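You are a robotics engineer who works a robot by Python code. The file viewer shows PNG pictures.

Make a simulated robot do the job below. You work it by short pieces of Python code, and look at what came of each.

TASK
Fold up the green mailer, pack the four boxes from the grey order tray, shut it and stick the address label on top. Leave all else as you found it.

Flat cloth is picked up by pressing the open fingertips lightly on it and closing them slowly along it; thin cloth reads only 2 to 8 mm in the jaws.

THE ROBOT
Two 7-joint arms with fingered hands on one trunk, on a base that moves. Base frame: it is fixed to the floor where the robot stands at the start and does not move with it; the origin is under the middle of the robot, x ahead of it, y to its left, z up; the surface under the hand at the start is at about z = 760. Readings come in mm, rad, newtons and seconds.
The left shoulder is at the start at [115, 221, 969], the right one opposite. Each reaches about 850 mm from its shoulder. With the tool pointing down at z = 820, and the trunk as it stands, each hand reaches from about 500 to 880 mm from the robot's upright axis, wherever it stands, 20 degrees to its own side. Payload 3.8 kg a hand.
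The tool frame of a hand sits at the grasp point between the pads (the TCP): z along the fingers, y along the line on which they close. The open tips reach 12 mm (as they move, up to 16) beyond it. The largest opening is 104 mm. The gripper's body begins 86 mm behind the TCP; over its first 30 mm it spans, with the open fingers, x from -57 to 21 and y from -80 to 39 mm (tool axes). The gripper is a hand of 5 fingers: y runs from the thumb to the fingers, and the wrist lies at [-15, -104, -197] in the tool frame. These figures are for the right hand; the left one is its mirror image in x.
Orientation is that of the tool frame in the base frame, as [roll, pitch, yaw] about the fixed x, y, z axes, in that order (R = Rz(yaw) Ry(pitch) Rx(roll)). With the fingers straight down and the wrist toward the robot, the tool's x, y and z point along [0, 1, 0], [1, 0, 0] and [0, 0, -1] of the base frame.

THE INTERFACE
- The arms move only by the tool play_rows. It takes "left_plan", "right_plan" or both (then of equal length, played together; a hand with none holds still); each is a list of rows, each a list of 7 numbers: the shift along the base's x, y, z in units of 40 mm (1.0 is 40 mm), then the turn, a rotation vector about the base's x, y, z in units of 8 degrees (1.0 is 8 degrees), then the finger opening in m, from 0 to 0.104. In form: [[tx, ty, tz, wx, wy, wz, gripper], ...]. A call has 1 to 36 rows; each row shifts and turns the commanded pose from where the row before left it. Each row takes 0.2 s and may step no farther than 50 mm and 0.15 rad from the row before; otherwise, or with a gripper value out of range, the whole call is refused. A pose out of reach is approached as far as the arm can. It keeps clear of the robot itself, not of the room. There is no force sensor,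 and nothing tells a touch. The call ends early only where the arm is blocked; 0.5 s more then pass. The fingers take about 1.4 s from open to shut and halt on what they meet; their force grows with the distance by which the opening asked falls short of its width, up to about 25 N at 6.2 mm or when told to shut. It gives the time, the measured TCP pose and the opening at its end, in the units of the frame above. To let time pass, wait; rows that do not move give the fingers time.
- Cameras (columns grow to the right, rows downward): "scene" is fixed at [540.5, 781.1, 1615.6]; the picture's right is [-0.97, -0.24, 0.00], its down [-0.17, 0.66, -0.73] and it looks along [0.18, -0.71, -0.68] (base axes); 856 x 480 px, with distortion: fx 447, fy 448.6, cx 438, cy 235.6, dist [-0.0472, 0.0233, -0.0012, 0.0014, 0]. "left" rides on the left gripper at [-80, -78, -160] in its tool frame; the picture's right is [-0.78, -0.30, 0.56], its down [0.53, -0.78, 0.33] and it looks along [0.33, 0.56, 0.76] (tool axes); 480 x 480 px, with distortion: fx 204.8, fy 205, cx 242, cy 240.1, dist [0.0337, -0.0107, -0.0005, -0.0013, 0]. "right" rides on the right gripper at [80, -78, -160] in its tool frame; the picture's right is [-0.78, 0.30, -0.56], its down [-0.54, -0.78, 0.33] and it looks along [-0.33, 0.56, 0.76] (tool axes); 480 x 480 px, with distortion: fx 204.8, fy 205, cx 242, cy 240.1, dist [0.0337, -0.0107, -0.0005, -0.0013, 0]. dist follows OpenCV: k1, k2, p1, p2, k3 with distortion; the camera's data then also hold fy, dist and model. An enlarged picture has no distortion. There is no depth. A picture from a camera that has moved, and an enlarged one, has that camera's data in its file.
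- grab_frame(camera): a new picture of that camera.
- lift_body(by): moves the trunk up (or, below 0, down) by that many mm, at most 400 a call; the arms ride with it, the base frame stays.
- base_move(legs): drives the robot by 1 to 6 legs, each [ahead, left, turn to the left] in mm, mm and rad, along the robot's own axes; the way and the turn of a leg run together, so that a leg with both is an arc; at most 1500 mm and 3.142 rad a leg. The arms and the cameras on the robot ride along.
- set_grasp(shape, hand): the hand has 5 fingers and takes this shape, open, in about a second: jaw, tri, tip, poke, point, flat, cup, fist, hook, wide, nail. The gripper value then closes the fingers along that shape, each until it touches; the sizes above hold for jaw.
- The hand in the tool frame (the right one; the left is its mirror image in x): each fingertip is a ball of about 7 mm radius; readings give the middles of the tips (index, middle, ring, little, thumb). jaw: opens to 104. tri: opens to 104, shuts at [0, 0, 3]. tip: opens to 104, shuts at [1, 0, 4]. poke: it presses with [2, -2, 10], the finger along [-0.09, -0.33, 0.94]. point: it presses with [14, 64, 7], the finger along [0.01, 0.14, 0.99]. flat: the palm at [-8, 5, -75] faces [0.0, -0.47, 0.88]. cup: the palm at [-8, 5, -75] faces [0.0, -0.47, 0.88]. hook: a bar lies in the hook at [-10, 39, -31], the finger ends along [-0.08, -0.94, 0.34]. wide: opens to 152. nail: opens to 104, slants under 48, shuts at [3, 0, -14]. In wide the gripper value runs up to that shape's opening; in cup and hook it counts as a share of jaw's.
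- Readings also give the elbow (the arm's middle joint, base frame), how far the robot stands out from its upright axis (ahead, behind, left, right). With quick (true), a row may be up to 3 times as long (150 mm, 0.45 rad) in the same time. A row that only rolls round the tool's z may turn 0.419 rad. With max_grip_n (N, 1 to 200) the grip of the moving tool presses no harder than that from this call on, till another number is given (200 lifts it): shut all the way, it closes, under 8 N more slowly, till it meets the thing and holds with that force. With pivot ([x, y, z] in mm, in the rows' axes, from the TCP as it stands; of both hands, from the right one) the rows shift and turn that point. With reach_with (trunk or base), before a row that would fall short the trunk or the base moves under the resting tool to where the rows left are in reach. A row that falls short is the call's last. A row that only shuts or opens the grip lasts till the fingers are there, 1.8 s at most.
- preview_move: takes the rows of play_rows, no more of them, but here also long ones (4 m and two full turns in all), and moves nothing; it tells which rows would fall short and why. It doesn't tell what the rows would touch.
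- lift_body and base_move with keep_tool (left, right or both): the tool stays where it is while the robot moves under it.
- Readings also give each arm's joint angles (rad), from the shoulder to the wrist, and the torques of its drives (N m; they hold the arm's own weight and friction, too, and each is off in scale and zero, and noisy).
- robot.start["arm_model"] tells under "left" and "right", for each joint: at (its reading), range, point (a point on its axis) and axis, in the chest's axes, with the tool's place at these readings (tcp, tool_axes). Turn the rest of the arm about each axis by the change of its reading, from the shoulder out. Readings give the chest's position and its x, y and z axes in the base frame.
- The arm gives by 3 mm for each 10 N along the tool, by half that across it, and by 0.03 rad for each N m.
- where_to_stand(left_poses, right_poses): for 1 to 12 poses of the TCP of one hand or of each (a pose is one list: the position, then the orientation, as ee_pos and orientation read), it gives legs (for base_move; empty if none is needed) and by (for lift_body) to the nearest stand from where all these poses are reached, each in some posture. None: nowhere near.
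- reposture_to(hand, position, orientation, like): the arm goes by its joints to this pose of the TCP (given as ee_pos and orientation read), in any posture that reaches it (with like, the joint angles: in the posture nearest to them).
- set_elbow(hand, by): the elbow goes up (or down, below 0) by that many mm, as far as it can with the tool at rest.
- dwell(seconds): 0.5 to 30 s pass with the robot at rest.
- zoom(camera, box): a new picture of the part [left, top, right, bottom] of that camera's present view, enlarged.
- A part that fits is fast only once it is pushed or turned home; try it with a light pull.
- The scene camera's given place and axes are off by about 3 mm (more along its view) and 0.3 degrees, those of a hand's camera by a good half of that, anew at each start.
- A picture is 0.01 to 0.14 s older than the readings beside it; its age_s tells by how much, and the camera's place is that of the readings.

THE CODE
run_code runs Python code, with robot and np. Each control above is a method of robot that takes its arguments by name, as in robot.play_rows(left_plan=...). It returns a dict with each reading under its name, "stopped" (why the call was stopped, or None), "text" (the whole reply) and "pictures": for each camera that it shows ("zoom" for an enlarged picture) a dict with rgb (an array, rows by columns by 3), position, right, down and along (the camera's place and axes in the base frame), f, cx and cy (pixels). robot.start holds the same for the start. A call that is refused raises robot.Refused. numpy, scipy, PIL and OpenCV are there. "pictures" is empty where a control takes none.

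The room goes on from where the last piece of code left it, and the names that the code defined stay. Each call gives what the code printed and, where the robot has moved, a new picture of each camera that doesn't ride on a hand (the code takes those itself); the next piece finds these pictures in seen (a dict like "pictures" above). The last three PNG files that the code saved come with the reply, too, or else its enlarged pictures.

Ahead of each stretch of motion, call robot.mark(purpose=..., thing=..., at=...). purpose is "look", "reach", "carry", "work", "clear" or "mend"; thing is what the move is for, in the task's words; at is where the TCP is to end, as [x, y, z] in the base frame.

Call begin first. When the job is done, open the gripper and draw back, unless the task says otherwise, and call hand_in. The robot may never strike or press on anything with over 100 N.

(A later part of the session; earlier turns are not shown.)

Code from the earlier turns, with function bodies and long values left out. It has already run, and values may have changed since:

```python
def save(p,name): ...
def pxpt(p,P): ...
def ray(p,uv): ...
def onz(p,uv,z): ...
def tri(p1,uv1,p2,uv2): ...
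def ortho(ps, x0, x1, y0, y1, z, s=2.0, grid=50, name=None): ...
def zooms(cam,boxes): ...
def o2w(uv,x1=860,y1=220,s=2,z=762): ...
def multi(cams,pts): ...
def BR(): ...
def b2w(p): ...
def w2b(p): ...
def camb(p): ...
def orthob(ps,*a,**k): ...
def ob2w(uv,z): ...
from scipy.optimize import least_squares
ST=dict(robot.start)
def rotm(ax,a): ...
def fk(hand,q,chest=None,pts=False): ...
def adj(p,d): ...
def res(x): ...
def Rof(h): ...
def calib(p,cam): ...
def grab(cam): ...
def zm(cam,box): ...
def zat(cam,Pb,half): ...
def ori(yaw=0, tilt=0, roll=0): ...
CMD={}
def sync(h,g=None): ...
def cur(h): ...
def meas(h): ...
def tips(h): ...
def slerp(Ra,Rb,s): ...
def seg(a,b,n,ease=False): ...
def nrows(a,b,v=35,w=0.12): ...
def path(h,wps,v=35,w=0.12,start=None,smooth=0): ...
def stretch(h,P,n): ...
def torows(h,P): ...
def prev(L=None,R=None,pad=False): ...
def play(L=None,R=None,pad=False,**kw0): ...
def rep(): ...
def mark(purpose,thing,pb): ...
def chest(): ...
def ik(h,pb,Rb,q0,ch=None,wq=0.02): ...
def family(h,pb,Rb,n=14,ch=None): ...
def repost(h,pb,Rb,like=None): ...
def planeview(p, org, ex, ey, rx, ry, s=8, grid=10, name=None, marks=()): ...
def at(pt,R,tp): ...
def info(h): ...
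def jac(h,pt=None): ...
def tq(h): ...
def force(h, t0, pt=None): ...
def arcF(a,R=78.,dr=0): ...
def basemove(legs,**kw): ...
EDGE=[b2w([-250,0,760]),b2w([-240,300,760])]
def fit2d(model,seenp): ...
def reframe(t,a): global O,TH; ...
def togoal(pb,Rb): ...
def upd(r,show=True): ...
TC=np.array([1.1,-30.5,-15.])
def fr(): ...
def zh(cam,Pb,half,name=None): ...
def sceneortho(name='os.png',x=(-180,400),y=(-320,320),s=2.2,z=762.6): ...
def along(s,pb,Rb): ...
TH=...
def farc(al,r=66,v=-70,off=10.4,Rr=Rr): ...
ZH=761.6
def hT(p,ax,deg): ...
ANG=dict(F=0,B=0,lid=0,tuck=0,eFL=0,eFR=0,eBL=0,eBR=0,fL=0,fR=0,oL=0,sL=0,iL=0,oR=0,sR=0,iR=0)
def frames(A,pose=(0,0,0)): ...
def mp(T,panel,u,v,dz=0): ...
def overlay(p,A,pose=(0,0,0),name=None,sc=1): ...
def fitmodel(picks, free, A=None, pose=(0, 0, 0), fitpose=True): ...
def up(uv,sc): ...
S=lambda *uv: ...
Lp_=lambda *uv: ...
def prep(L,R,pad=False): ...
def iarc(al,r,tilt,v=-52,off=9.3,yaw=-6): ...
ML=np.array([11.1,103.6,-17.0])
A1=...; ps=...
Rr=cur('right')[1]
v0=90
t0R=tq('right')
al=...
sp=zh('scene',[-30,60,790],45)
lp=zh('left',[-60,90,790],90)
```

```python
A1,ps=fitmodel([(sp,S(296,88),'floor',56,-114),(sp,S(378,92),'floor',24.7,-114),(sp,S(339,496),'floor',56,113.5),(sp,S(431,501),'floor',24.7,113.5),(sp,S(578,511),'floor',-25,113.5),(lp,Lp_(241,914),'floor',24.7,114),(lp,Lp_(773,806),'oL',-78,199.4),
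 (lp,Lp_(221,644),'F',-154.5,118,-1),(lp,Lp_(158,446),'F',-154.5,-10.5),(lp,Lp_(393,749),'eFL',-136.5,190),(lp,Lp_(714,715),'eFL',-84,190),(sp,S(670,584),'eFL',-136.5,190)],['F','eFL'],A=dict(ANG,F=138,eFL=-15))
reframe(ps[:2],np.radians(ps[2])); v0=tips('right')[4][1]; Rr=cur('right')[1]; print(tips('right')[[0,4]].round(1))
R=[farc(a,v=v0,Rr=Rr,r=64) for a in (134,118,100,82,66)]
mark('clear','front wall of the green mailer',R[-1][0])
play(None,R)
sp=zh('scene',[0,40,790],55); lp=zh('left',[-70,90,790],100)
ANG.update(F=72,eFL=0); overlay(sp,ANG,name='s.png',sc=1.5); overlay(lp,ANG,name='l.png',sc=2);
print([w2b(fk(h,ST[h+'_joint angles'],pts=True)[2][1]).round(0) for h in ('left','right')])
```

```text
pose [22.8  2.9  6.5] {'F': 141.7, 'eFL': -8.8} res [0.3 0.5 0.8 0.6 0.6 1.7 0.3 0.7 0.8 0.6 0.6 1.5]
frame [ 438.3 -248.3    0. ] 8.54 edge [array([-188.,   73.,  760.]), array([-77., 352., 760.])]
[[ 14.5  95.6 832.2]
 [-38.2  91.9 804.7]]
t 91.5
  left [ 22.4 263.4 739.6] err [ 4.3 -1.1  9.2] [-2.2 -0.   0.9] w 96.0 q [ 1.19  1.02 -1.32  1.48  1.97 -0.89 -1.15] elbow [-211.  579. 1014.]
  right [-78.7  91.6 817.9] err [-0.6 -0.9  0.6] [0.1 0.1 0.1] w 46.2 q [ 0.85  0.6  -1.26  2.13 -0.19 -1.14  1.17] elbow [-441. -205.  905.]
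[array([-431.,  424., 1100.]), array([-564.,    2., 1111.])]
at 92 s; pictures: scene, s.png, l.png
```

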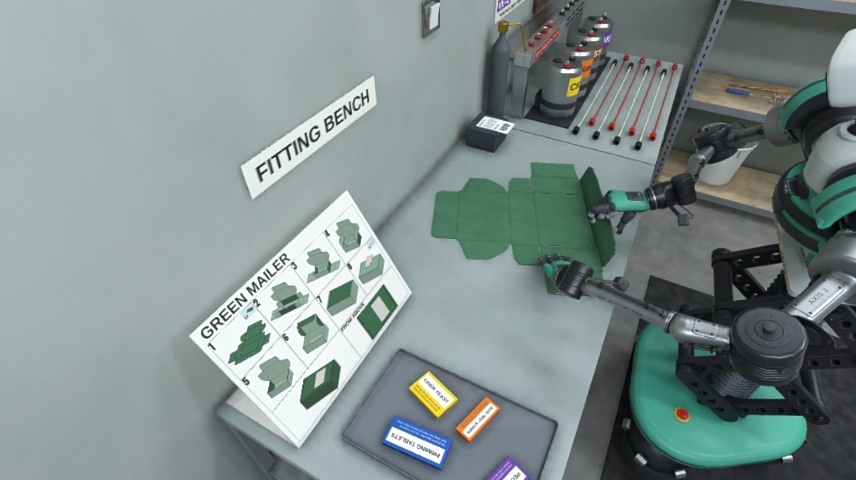

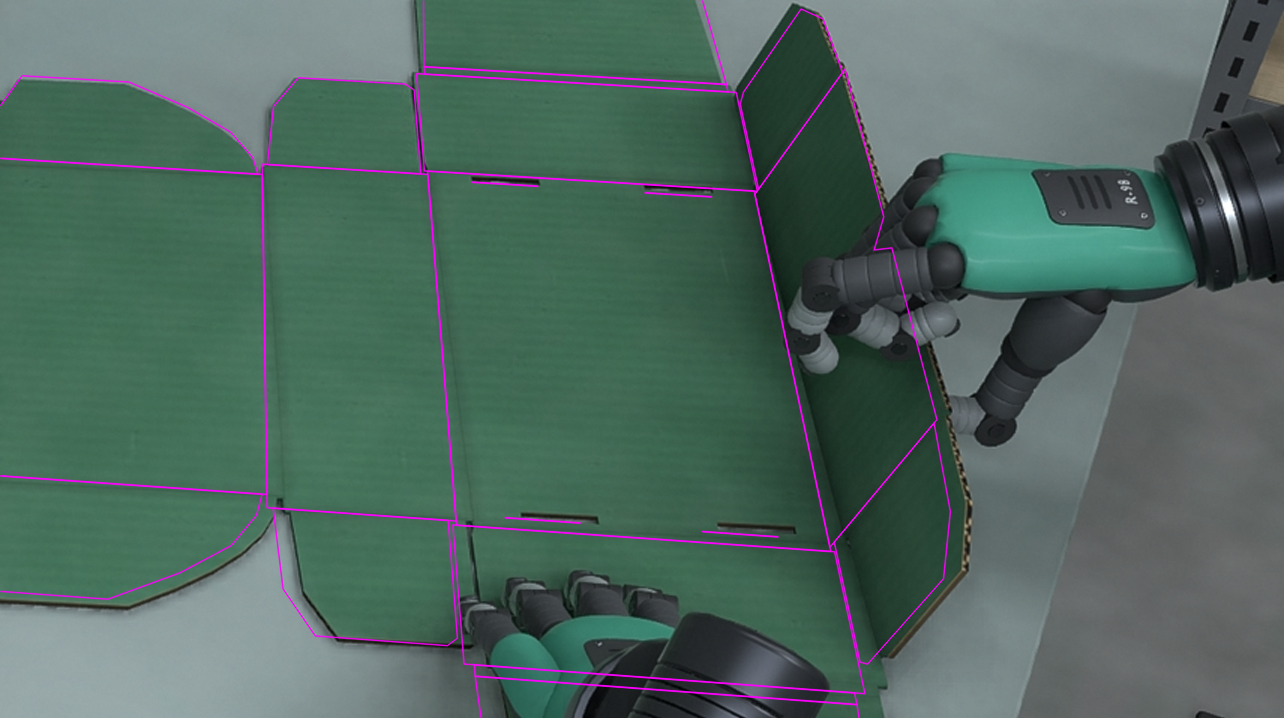

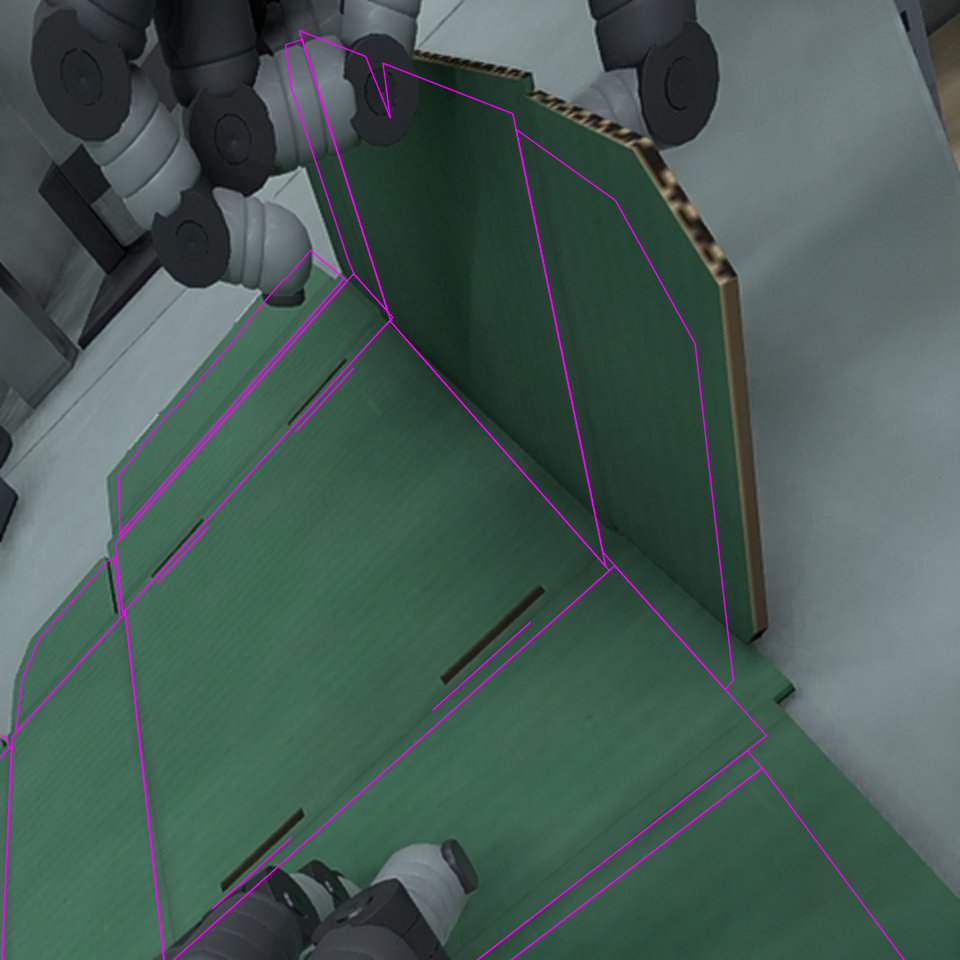

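```python
c=cur('left'); d=cur('right')
L=path('left',[(c[0]+[0,0,30],None,104,18),(c[0]+[25,35,62],None,104)],v=30)
R=path('right',[(d[0]+[-14,-4,30],None,46),([-100,70,885],ori(-5,15),46)],v=30,smooth=1)
r=prev(L,R)
mark('reach','front wall of the green mailer',[-95,70,830])
play(L,R)
r=upd(robot.set_grasp(shape='jaw',hand='right'),show=False); CMD['right'][2]=0.104
r=basemove([[100,0,0]],keep_tool='both')
r=upd(robot.dwell(seconds=1.0),show=False); sync('left'); sync('right'); rep()
print([w2b(fk(h,ST[h+'_joint angles'],pts=True)[2][1]).round(0) for h in ('left','right')])
sp=zh('scene',[0,40,790],55); lp=grab('left'); rp=grab('right')
overlay(sp,ANG,name='s.png',sc=1.5); overlay(lp,ANG,name='l.png',sc=2); overlay(rp,ANG,name='r.png',sc=2);
```

```text
preview 5 rows: every row is in reach
left fingertips at the last pose, as now bent (base frame): [[443.0, -43.0, 816.0], [462.0, -50.0, 811.0], [488.0, -38.0, 815.0], [507.0, -14.0, 826.0], [410.0, -7.0, 837.0]]
right fingertips at the last pose, as now bent (base frame): [[358.0, -194.0, 897.0], [318.0, -207.0, 921.0], [314.0, -223.0, 928.0], [312.0, -234.0, 934.0], [299.0, -198.0, 883.0]]
t 93.0
  left [ 45.2 302.  795.5] err [2.1 2.4 3.1] [-0.3  0.2 -0. ] w 96.0 q [ 1.28  1.08 -1.26  1.45  1.99 -1.07 -1.14] elbow [-210.  587. 1034.]
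  right [-100.1   68.   883.3] err [-0.1 -2.  -1.7] [ 0.1  0.1 -0.2] w 46.2 q [ 0.99  0.53 -1.1   2.24  0.21 -1.56  1.06] elbow [-405. -203.  928.]
None [-139.7   -123.6     -0.153] [ -40.9   -145.2     -0.155]
t 96.9
  left [ 47.3 298.2 788.1] err [0. 0. 0.] [0. 0. 0.] w 96.0 q [ 1.14  1.39 -1.26  1.87  1.99 -0.9  -1.09] elbow [-176.  615. 1062.]
  right [-97.2  67.8 875.5] err [0. 0. 0.] [0. 0. 0.] w 97.3 q [ 0.9   0.54 -1.25  2.5   0.02 -1.77  1.17] elbow [-328. -228.  906.]
t 97.9
  left [ 47.2 298.  795.3] err [0. 0. 0.] [0. 0. 0.] w 96.0 q [ 1.15  1.4  -1.25  1.88  1.99 -0.91 -1.08] elbow [-179.  619. 1065.]
  right [-98.   67.4 882.7] err [0. 0. 0.] [0. 0. 0.] w 97.3 q [ 0.91  0.53 -1.23  2.51  0.04 -1.79  1.16] elbow [-324. -227.  908.]
[array([-332.,  393., 1098.]), array([-466.,  -29., 1108.])]
at 98 s; pictures: scene, s.png, l.png, r.png
```

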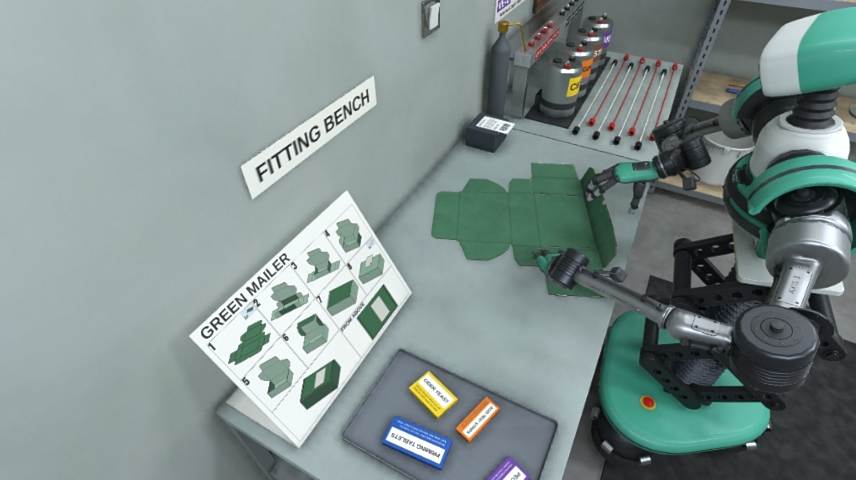

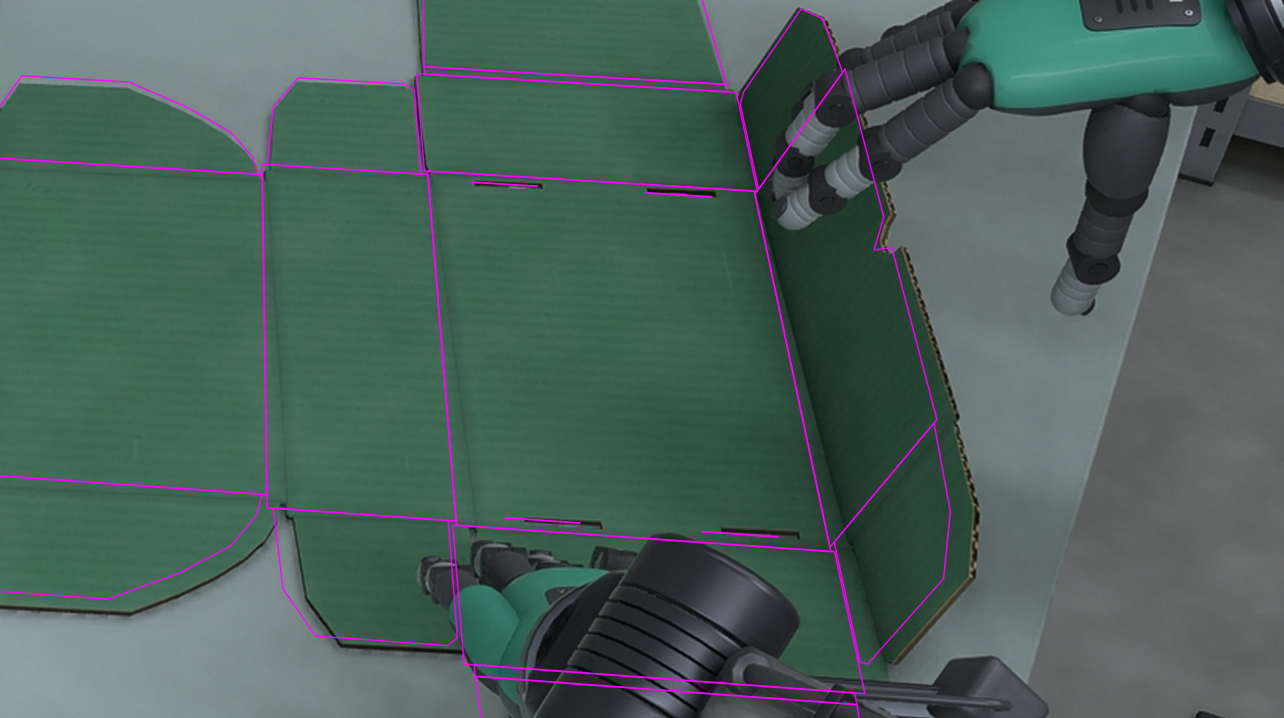

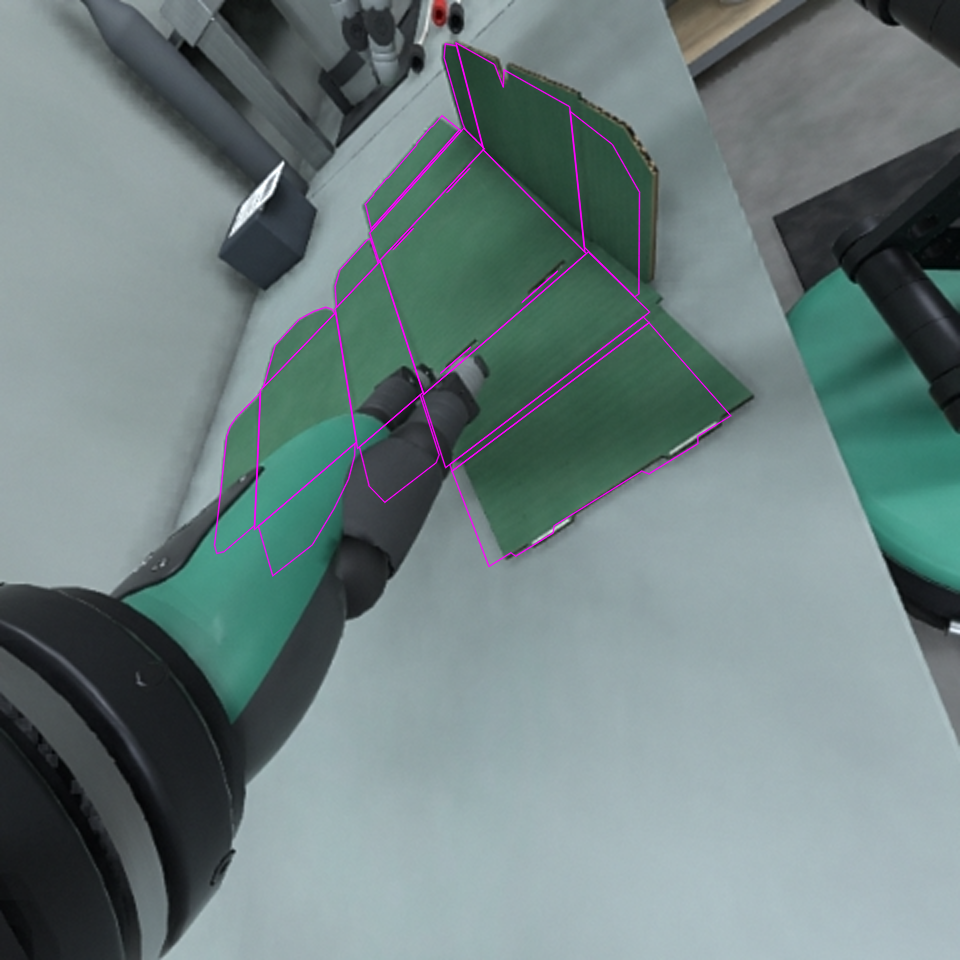

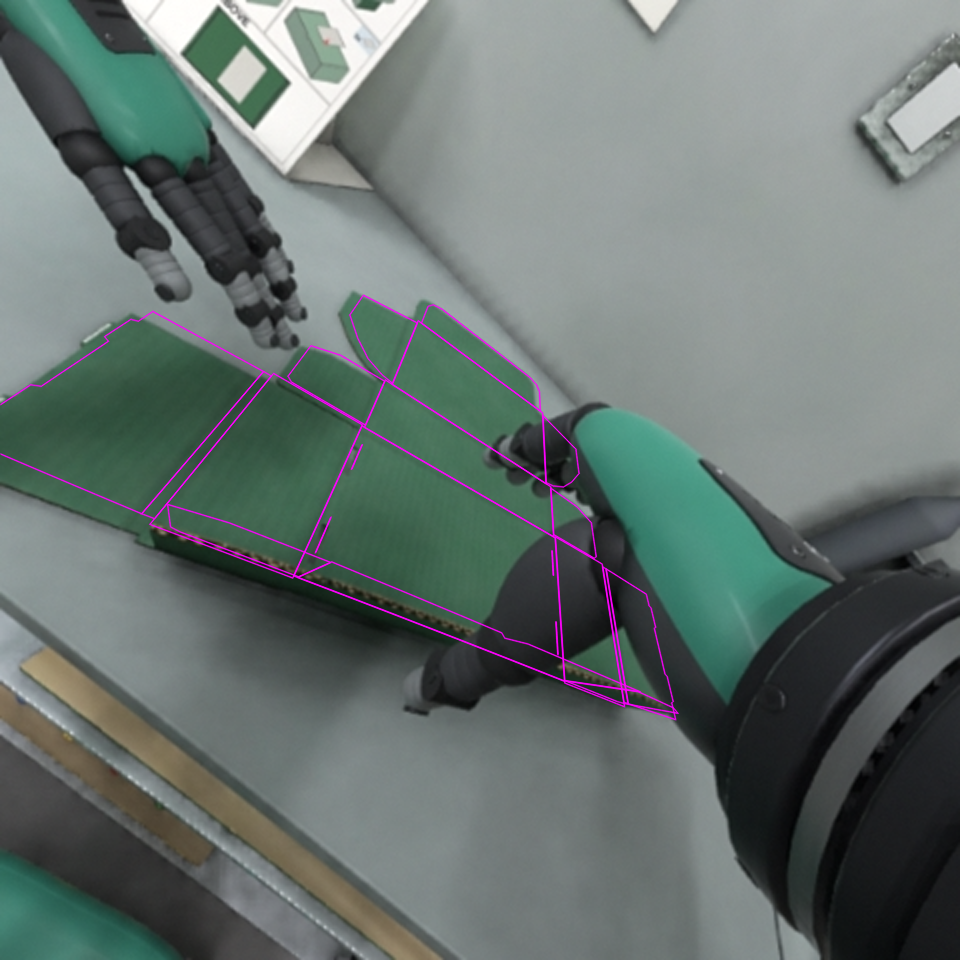

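```python
A1,ps=fitmodel([(sp,S(474,185),'floor',56,-114),(sp,S(542,187),'floor',24.7,-114),(sp,S(647,190),'floor',-25,-114),(sp,S(715,194),'floor',-56.4,-114),(sp,S(524,522),'floor',56,113.5),(sp,S(601,525),'floor',24.7,113.5),(sp,S(721,531),'floor',-25,113.5),(sp,S(798,535),'floor',-56.4,113.5),
 (sp,S(903,249),'F',-154.5,10.5),(sp,S(893,212),'F',-154.5,-10.5),(sp,S(956,420),'F',-154.5,118),(lp,Lp_(579,94),'F',-154.5,118),(lp,Lp_(752,398),'iL',-70.7,281.3),(lp,Lp_(655,172),'eFL',-136.5,190),(sp,S(974,576),'eFL',-136.5,190),(sp,S(826,20),'eFR',-149,-165)],['F','eFL'],A=dict(ANG))
reframe(ps[:2],np.radians(ps[2])); ANG.update(A1); ANG['eFL']=0; print(ST['right_fingertips'])
def shoulders(): return [w2b(fk(h,ST[h+'_joint angles'],pts=True)[2][1]).round(0) for h in ('left','right')]
print(shoulders())
def wallpt(al,r,v,s=-1): a=np.radians(al); return np.array([s*(76.5+r*np.cos(a)),v,ZH+r*np.sin(a)])
goalTH=np.radians(-6.0); goalO=np.array([432.,-232.,0])
print('goal in this frame',w2b(goalO),np.degrees(goalTH-TH))
Rg_=rotm([0,0,1],goalTH); print('edge in goal frame',[((e-goalO)@Rg_).round(0) for e in EDGE],'shoulders',[((b2w(s)-goalO)@Rg_).round(0) for s in shoulders()])
PIN=wallpt(ANG['F'],56,80); RPin=ori(0,90-ANG['F']); JT=np.array([0,0,3.])
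def rolled(P,Q,roll,lift):
    Rx=rotm([1,0,0],np.radians(roll)); piv=np.array([0,-120.5,ZH]); return Rx@(P-piv)+piv+[0,0,lift],Rx@Q
p1=at(PIN,RPin,JT)
p2,Q2=togoal(*rolled(p1,RPin,9,12))
prev(None,path('right',[(p1,RPin,30),(p2,Q2,0)]))
p3,Q3=togoal(np.array([-48,75,772.]),ori(0,0)); prev(None,path('right',[(p1,RPin,30),(p2,Q2,0),(p3,Q3,60)]))
for h,pp,QQ in [('right',p1,RPin),('right',p2,Q2),('right',p3,Q3)]+[('left',)+togoal(at([u_,100,z_],ori(y_,t_),ML),ori(y_,t_)) for u_,z_,y_,t_ in ((150,772,-80,16),(150,772,-70,16),(115,830,-85,20),(50,825,-90,10))]:
    q,e,er=ik(h,pp,QQ,ST[h+'_joint angles']); print(h,q.round(2),round(e,1),round(er,3))
```

```text
pose [-4.6  0.3  1.4] {'F': 71.5, 'eFL': -0.6} res [0.6 0.2 1.3 0.8 0.7 0.9 0.5 0.7 1.5 1.1 1.1 1.1 0.8 1.3 1.5 1.9]
frame [ 433.7 -248.7    0. ] 9.98 edge [array([-181.,   77.,  760.]), array([-63., 354., 760.])]
[[6.2, 59.3, 2.4], [-11.2, 58.7, 3.7], [-28.2, 59.2, 0.2], [-43.1, 56.7, -19.6], [1.1, -59.2, 0.4]]
[array([-318.,  401., 1098.]), array([-462.,  -17., 1108.])]
goal in this frame [ 1.2573417  16.73932431  0.        ] -15.979948603145777
edge in goal frame [array([-192.,    8.,  760.]), array([-155.,  306.,  760.])] shoulders [array([-413.,  282., 1098.]), array([-436., -160., 1108.])]
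preview 5 rows: every row is in reach
right fingertips at the last pose, as now bent (base frame): [[406.0, -157.0, 870.0], [404.0, -173.0, 867.0], [401.0, -190.0, 868.0], [392.0, -207.0, 883.0], [294.0, -144.0, 835.0]]
preview 8 rows: every row is in reach
right fingertips at the last pose, as now bent (base frame): [[456.0, -153.0, 763.0], [454.0, -170.0, 762.0], [452.0, -187.0, 766.0], [449.0, -202.0, 785.0], [338.0, -146.0, 765.0]]
right [ 0.81  0.74 -1.35  2.48 -0.11 -1.41  1.21] 0.0 0.0
right [ 0.83  0.46 -1.28  2.41 -0.15 -1.73  1.38] 0.0 0.0
right [ 0.86  0.33 -1.19  2.    0.17 -1.65  1.2 ] 0.0 0.0
left [ 1.17  0.7  -1.19  1.04  2.12 -1.01 -1.42] 0.0 0.0
left [ 1.12  0.84 -1.23  1.31  2.05 -0.76 -1.18] 0.0 0.0
left [ 1.18  0.81 -1.16  1.23  2.19 -1.07 -1.41] 0.0 0.0
left [ 1.24  0.97 -1.25  1.54  2.03 -1.07 -1.22] 0.0 0.0
at 100 s; pictures: scene
```

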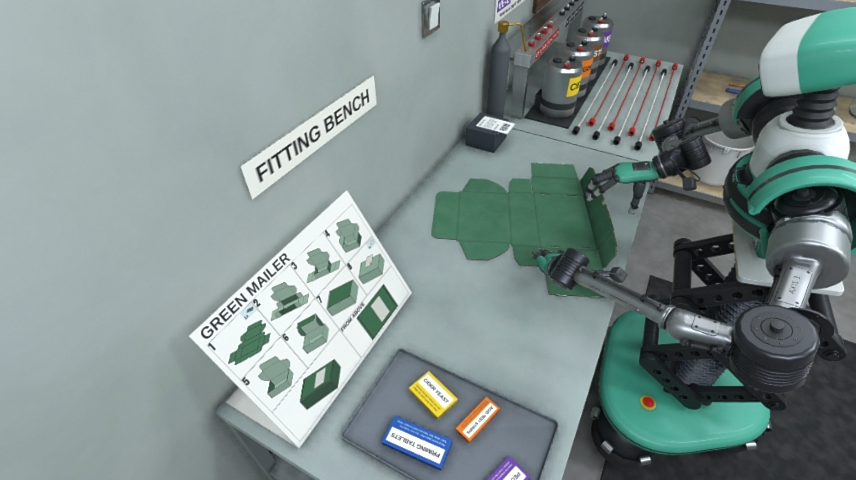

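```python
goalTH=np.radians(-8.0); goalO=np.array([432.,-212.,0])
RP=ori(-68,24)
g=togoal(at([180,235,850],RP,ML),RP)
L=path('left',[(cur('left')[0]+[10,25,25],None,104),(g[0],g[1],104)],v=28,smooth=1)
up_=-RPin[:,2]
R=path('right',[(p1+up_*38,RPin,56),(p1,RPin,36,16)],v=22,smooth=1)
r=prev(L,R)
mark('reach','front wall of the green mailer',p1)
if 'fall short' not in r['text']:
    play(L,R); print(tips('right').round(1),PIN.round(1))
    play(None,[(p1,RPin,0)]); print(tips('right').round(1),ST['right_fingertips'])
    save(grab('right'),'r.png'); zh('scene',[-60,60,800],40,'s.png')
```

```text
preview 8 rows: right hand would fall short: row 1, 2 (row 1: joint 4 at its end (1 is at the shoulder); short by 9.0 mm and 0.035 rad; another posture of the arm reaches the last pose; with reach_with the robot looks for a place from which the rows are in reach)
left fingertips at the last pose, as now bent (base frame): [[622.0, 0.0, 846.0], [646.0, -5.0, 840.0], [666.0, 10.0, 846.0], [682.0, 38.0, 848.0], [584.0, 36.0, 851.0]]
right fingertips at the last pose, as now bent (base frame): [[385.0, -171.0, 827.0], [388.0, -188.0, 826.0], [390.0, -205.0, 830.0], [385.0, -221.0, 847.0], [275.0, -196.0, 792.0]]
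at 102 s; pictures: scene
```

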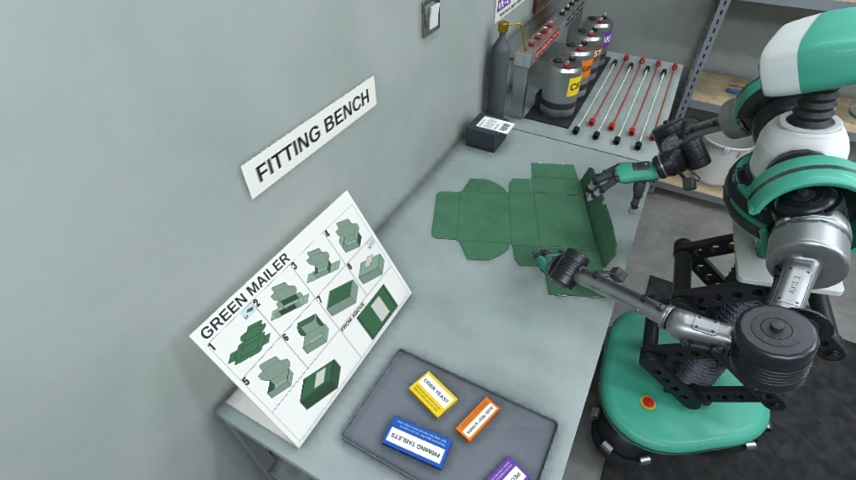

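```python
R=path('right',[([-91,76,850],ori(-5,14),66),(p1,RPin,36,14)],v=18,smooth=1)
r=prev(L,R)
if 'fall short' not in r['text']:
    play(L,R); print(tips('right').round(1),PIN.round(1))
    play(None,[(p1,RPin,0)]); print(tips('right').round(1),ST['right_fingertips'])
    save(grab('right'),'r.png'); zh('scene',[-60,60,800],40,'s.png')
```

```text
preview 8 rows: every row is in reach
left fingertips at the last pose, as now bent (base frame): [[622.0, 0.0, 846.0], [646.0, -5.0, 840.0], [666.0, 10.0, 846.0], [682.0, 38.0, 848.0], [584.0, 36.0, 851.0]]
right fingertips at the last pose, as now bent (base frame): [[385.0, -171.0, 827.0], [388.0, -188.0, 826.0], [390.0, -205.0, 830.0], [385.0, -221.0, 847.0], [275.0, -196.0, 791.0]]
t 106.3
  left [229.6 292.2 791.9] err [-1.7  1.1 -0.4] [-0.2  0.1  0.2] w 96.0 q [ 1.17  0.91 -1.1   0.9   2.42 -1.18 -1.62] elbow [ -81.  522. 1002.]
  right [-95.3  80.8 816.5] err [-0.1  0.8 -1.1] [0.1 0.1 0.1] w 36.2 q [ 0.82  0.66 -1.41  2.45 -0.17 -1.49  1.21] elbow [-364. -236.  904.]
[[ -70.8   85.8  820.1]
 [ -72.1   70.1  820.5]
 [ -70.6   54.2  824.5]
 [ -72.7   39.   836.2]
 [-116.4   80.2  807.6]] [-94.3  80.  814.7]
t 108.2
  left [230.4 292.7 791.3] err [-0.9  1.6 -1. ] [-0.   0.3  0.1] w 96.0 q [ 1.17  0.91 -1.1   0.9   2.42 -1.17 -1.62] elbow [ -80.  523. 1005.]
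  right [-95.   80.9 816.4] err [ 0.2  0.9 -1.2] [0.1 0.2 0.2] w 0.0 q [ 0.82  0.66 -1.41  2.45 -0.17 -1.49  1.21] elbow [-364. -238.  903.]
[[ -91.8   86.9  813.5]
 [ -91.4   69.8  814.7]
 [ -91.2   52.7  816.3]
 [ -96.6   37.8  828.4]
 [-103.7   80.9  811.5]] [[6.0, 2.1, 3.8], [-11.1, 2.8, 2.7], [-28.2, 3.5, 1.2], [-43.1, 2.1, -12.0], [0.0, -9.8, 1.9]]
at 108 s; pictures: scene, r.png, s.png
```

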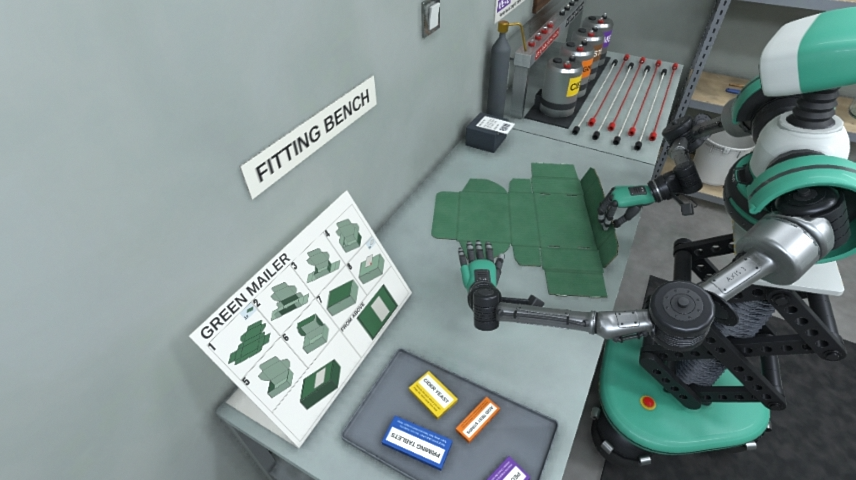

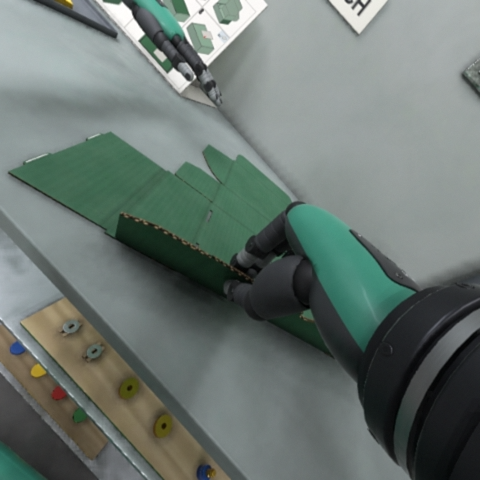

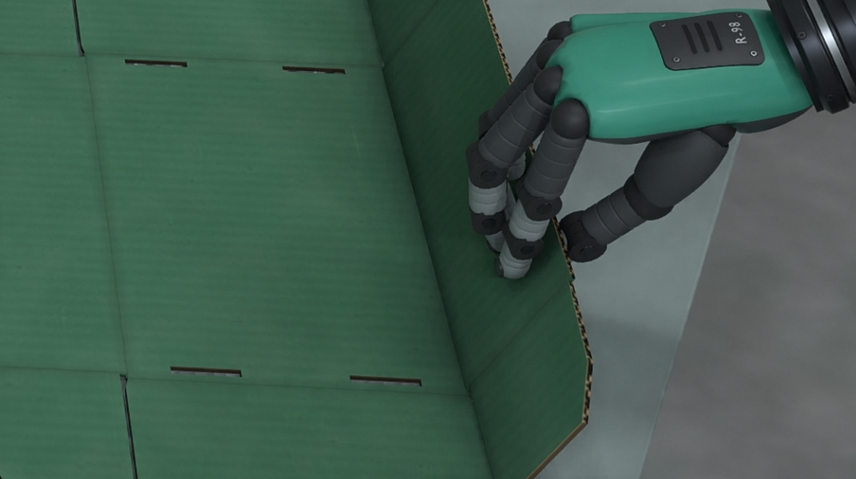

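```python
R=[]
for i in range(1,13):
    s=min(1,i/9); s=0.5*s+0.5*(3*s*s-2*s**3); k=np.clip((i-4)/8,0,1); k=0.5*k+0.5*(3*k*k-2*k**3)
    p,Q=along(s,*rolled(p1,RPin,1+10*k,2+8*k)); R.append((p,Q,0))
r=prev(None,R)
mark('carry','green mailer',R[-1][0])
if 'fall short' not in r['text']:
    play(None,R); O=goalO.copy(); TH=goalTH
    sp=zh('scene',[90,60,790],65); lp=grab('left'); rp=grab('right')
    overlay(sp,ANG,name='s.png',sc=1.5); save(lp,'l.png'); save(rp,'r.png')
```

```text
preview 12 rows: every row is in reach
right fingertips at the last pose, as now bent (base frame): [[355.0, -128.0, 856.0], [353.0, -145.0, 854.0], [350.0, -162.0, 853.0], [343.0, -178.0, 862.0], [342.0, -132.0, 853.0]]
t 111.0
  left [230.2 292.6 791.4] err [-1.   1.5 -0.9] [-0.   0.3  0.1] w 96.0 q [ 1.17  0.91 -1.1   0.9   2.42 -1.17 -1.62] elbow [ -80.  523. 1005.]
  right [-64.5 129.2 864.8] err [1. 1. 0.] [0.1 0.2 0.3] w 0.0 q [ 0.78  0.29 -1.32  2.32 -0.27 -1.81  1.36] elbow [-318. -148.  870.]
at 111 s; pictures: scene, s.png, l.png, r.png
```

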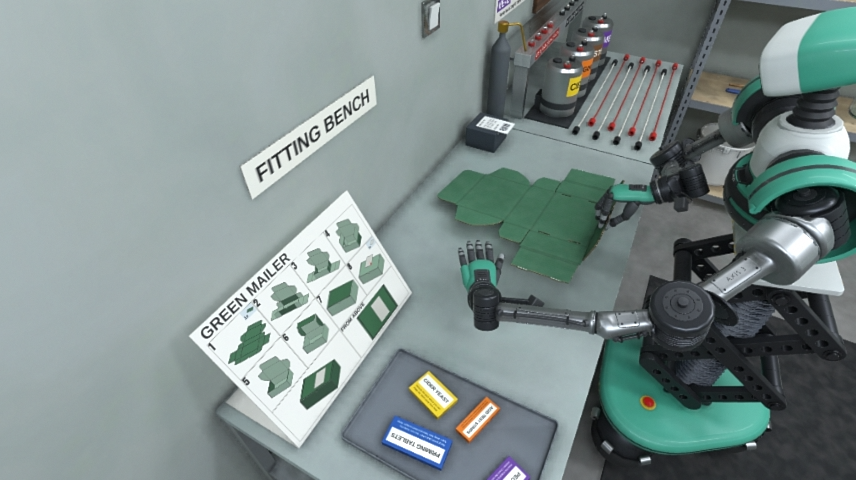

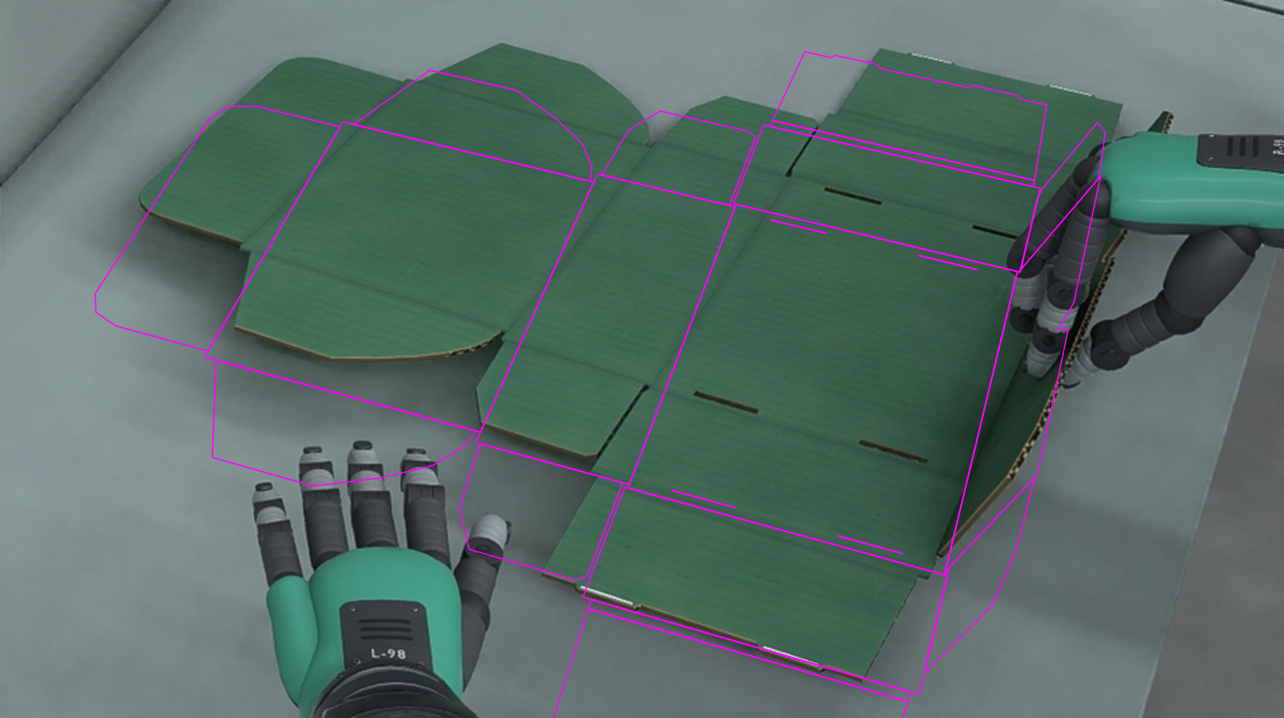

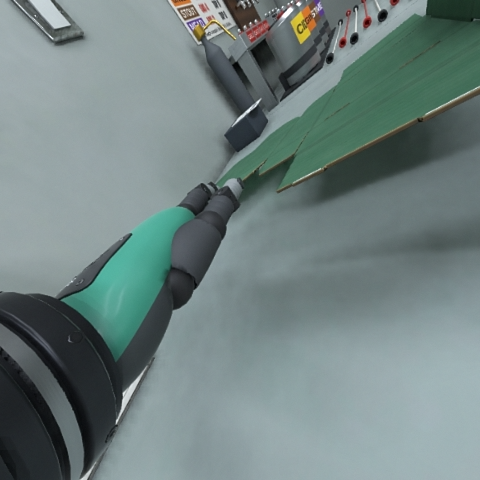

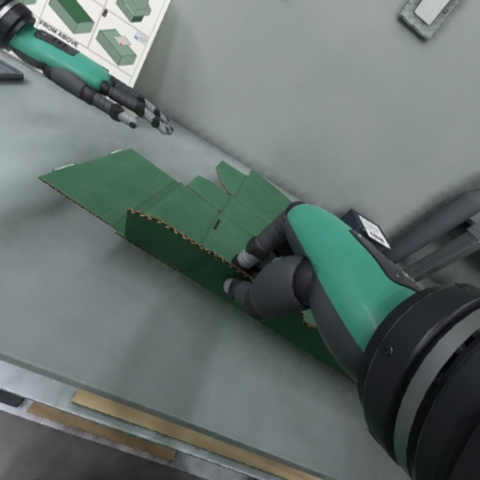

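```python
_frames=frames
def frames(A,pose=(0,0,0)):
    T=_frames(A,pose[:3])
    if len(pose)>3:
        M=np.eye(4); R=rotm([1,0,0],np.radians(pose[4]))@rotm([0,1,0],np.radians(pose[5])); c=np.array([pose[0],pose[1],ZH]); M[:3,:3]=R; M[:3,3]=c-R@c+[0,0,pose[3]]
        T={k:M@v for k,v in T.items()}
    return T
def fitmodel(picks,free,A=None,pose=(0,0,0),fitpose=True):
    A=dict(A or ANG); n=len(pose); pose=np.array(pose,float)
    def un(x):
        B=dict(A); B.update(dict(zip(free,x[n:]))); return B,(x[:n] if fitpose else pose)
    def f(x):
        B,ps=un(x); T=frames(B,ps); r=[]
        for p,uv,k,u,v,*dz in picks:
            c=camb(p); d=ray(c,uv); X=mp(T,k,u,v,*dz)-c['position']; r+=list(X-d*(X@d))
        return np.array(r+list(1e-3*(x[:n]-pose))+list(1e-3*(x[n:]-[A[k] for k in free])))
    s=least_squares(f,np.array(list(pose)+[A[k] for k in free],float)); B,ps=un(s.x)
    print('pose',np.round(ps,1),{k:round(float(B[k]),1) for k in free},'res',np.linalg.norm(s.fun[:3*len(picks)].reshape(-1,3),axis=1).round(1))
    return B,ps
picks=[(sp,S(825,189),'floor',56,-114),(sp,S(881,203),'floor',24.7,-114),(sp,S(973,227),'floor',-25,-114),(sp,S(695,394),'floor',56,113.5),(sp,S(758,411),'floor',24.7,113.5),(sp,S(860,442),'floor',-25,113.5),(sp,S(927,460),'floor',-56.4,113.5),
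 (sp,S(544,573),'iL',70.7,281.3),(sp,S(863,679),'iL',-70.7,281.3),(rp,(39,179),'iL',-70.7,281.3),(rp,(131,150),'iL',70.7,281.3),(lp,(278,191),'iL',70.7,281.3),
 (sp,S(236,326),'fL',273,178),(sp,S(330,357),'fL',220,178),(sp,S(500,333),'lid',156,110),(sp,S(241,247),'lid',304,110),(sp,S(408,79),'lid',304,-110),(sp,S(650,145),'lid',156,-110),(sp,S(483,422),'eBL',136.5,190),(rp,(188,185),'eBL',84,190),(rp,(127,210),'eFL',-136.5,190)]
A1,ps=fitmodel(picks,['F','B','lid','oL','fL'],pose=(0,0,0,30,11,0))
T=frames(A1,ps)
for k,u,v in [('fL',273,178),('fL',220,178),('eBL',136,190),('eBL',84,190),('B',142,105),('lid',222,72),('lid',250,110),('iL',70,281),('floor',76,120),('floor',-76,120),('floor',-76,-120),('floor',76,-120),('lid',304,-110)]: print(k,u,v,mp(T,k,u,v).round(1))
overlay(sp,A1,ps,name='s.png',sc=1.5); overlay(rp,A1,ps,name='r.png',sc=2); print(tips('left').round(1),tips('right').round(1))
```

```text
pose [-10.9 -16.5  -6.1  31.7   7.9   1.8] {'F': 67.0, 'B': 0.1, 'lid': 1.1, 'oL': -0.2, 'fL': 0.5} res [0.5 0.2 0.5 0.9 0.1 0.4 0.6 0.5 0.4 1.  1.  0.8 0.2 1.2 2.7 0.3 0.3 1.
 0.9 1.4 0. ]
fL 273 178 [279.4 130.7 807.9]
fL 220 178 [226.7 136.2 809.2]
eBL 136 190 [144.5 156.8 812.7]
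eBL 84 190 [ 92.8 162.1 814.9]
B 142 105 [141.4  72.5 801. ]
lid 222 72 [217.4  31.7 794.4]
lid 250 110 [249.3  66.2 798.8]
iL 70 281 [ 88.6 253.3 827.1]
floor 76 120 [ 77.4  94.  805.9]
floor -76 120 [-73.7 109.4 812.8]
floor -76 -120 [ -99.3 -127.   780.6]
floor 76 -120 [  51.8 -142.5  773.7]
lid 304 -110 [ 279.5 -156.2  768. ]
[[153.9 236.2 854. ]
 [177.8 235.1 846.8]
 [195.5 253.1 852.7]
 [207.2 283.2 855.3]
 [110.6 267.8 857.9]] [[ -90.4   72.5  862.7]
 [ -91.    56.3  861. ]
 [ -93.7   40.2  859.5]
 [ -97.4   23.2  869.1]
 [-102.4   68.1  859.6]]
at 111 s; pictures: s.png, r.png
```

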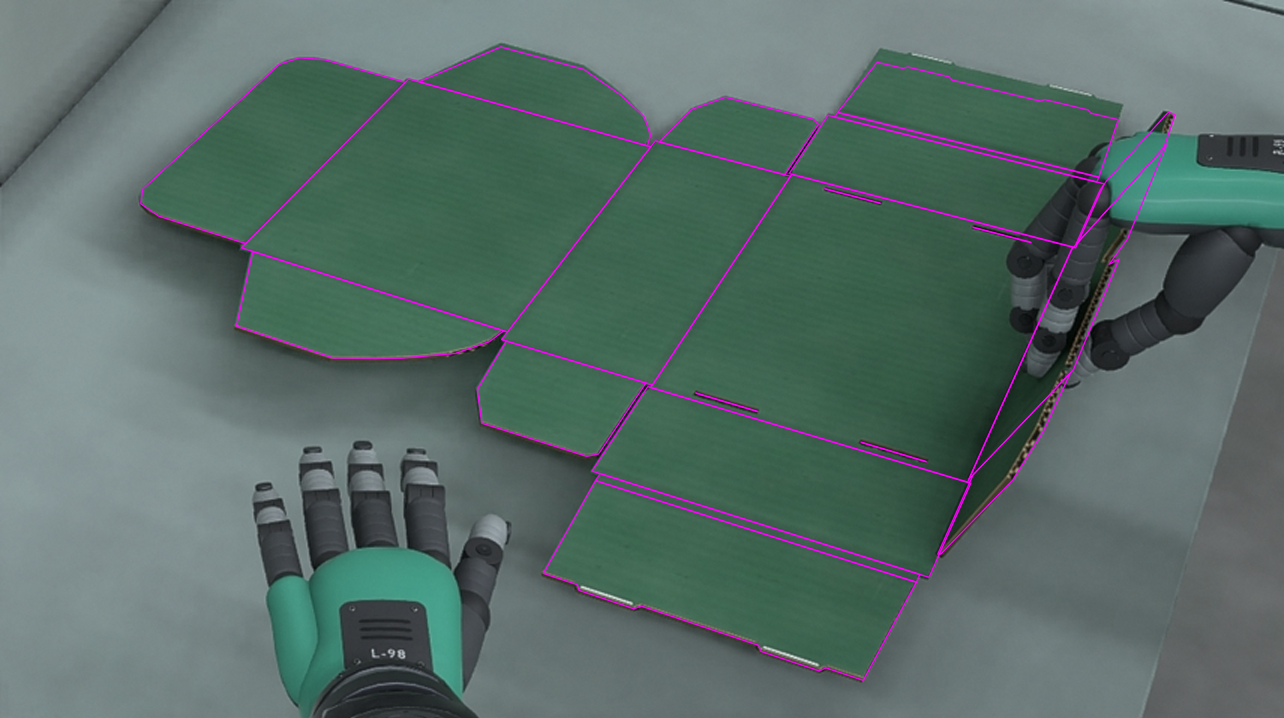

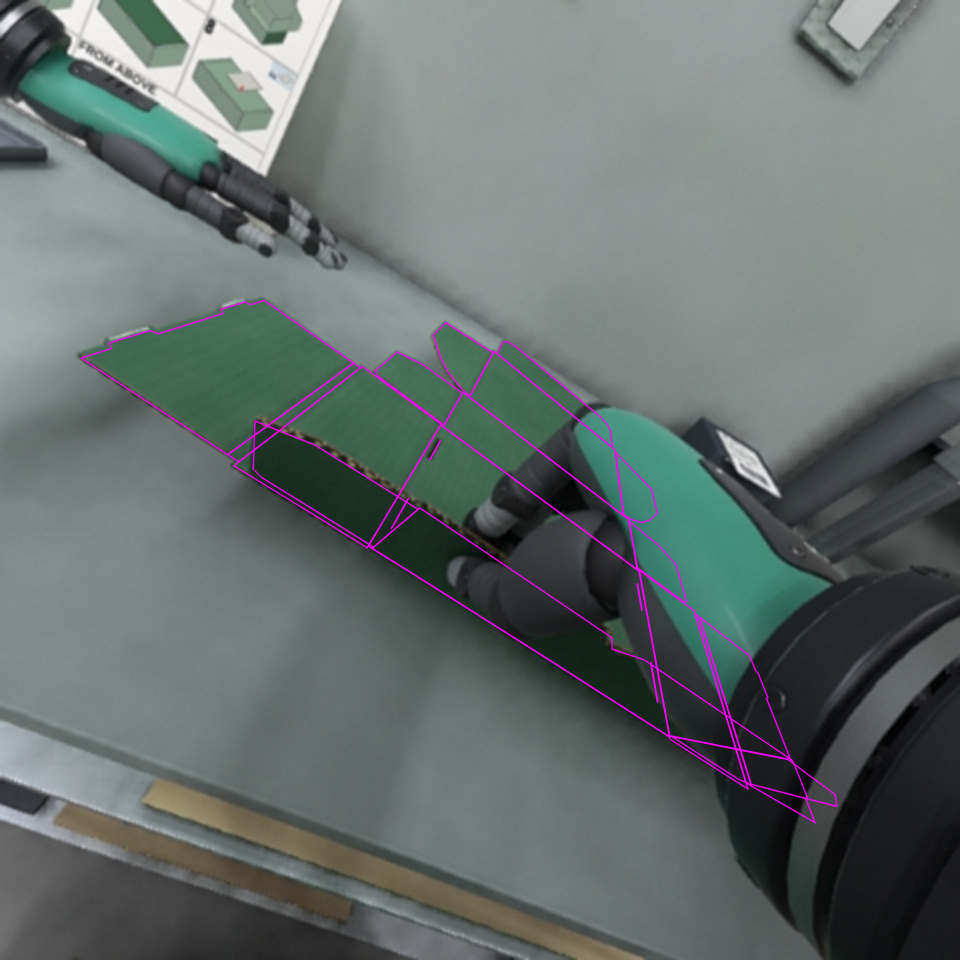

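```python
reframe((-10.9,-15),np.radians(-6.1)); PS=(0,-1.5,0,31.7,7.9,1.8); print(shoulders())
TL=np.array([-53.5,50.8,-46.6])
RP=ori(-62,25)
def padt(c,Q): return (at(c,Q,TL),Q,104)
e=padt([140,103,776],RP); hd=np.array([np.cos(np.radians(-62)),np.sin(np.radians(-62)),0])
s0=(e[0]-hd*150+[22,0,0],RP,104)
print('middle at end',(e[0]+RP@ML).round(0),'start',(s0[0]+RP@ML).round(0),'thumb start',(s0[0]+RP@TL).round(0),'now',tips('left')[[1,4]].round(0))
L=path('left',[(s0[0]+[0,8,22],RP,104),(s0[0]+hd*15,RP,104,18),(e[0],RP,104,26)],v=26,smooth=1)
r=prev(L)
mark('reach','back wall of the green mailer',e[0])
if 'fall short' not in r['text']:
    play(L); print(tips('left').round(1))
    sp=zh('scene',[90,60,790],65); lp=grab('left'); rp=grab('right')
    overlay(sp,A1,PS,name='s.png',sc=1.5); save(lp,'l.png'); save(rp,'r.png')
```

```text
frame [ 419.1 -225.3    0. ] -14.1 edge [array([-177.,  -22.,  760.]), array([-182.,  278.,  760.])]
[array([-434.,  217., 1099.]), array([-395., -223., 1109.])]
middle at end [225.  80. 771.] start [177. 212. 771.] thumb start [ 92. 235. 776.] now [[161. 269. 847.]
 [ 91. 294. 858.]]
preview 10 rows: every row is in reach
left fingertips at the last pose, as now bent (base frame): [[636.0, -198.0, 768.0], [660.0, -203.0, 762.0], [680.0, -189.0, 767.0], [696.0, -160.0, 769.0], [598.0, -162.0, 771.0]]
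t 113.7
  left [174.1 152.1 712.8] err [-0.8  0.7  0.5] [ 0.3 -0.1  0.2] w 96.0 q [ 1.15  0.5  -1.18  0.76  2.35 -0.87 -1.61] elbow [-205.  330.  957.]
  right [-92.5  72.1 863.8] err [-0.1  0.9 -1. ] [-0.   0.2  0.1] w 0.0 q [ 0.78  0.29 -1.32  2.32 -0.27 -1.81  1.36] elbow [-210. -284.  870.]
[[199.7  78.  776.4]
 [223.8  79.4 769.5]
 [239.3  99.2 775.5]
 [247.8 130.4 777.9]
 [153.3 104.9 779.4]]
at 114 s; pictures: scene, s.png, l.png, r.png
```

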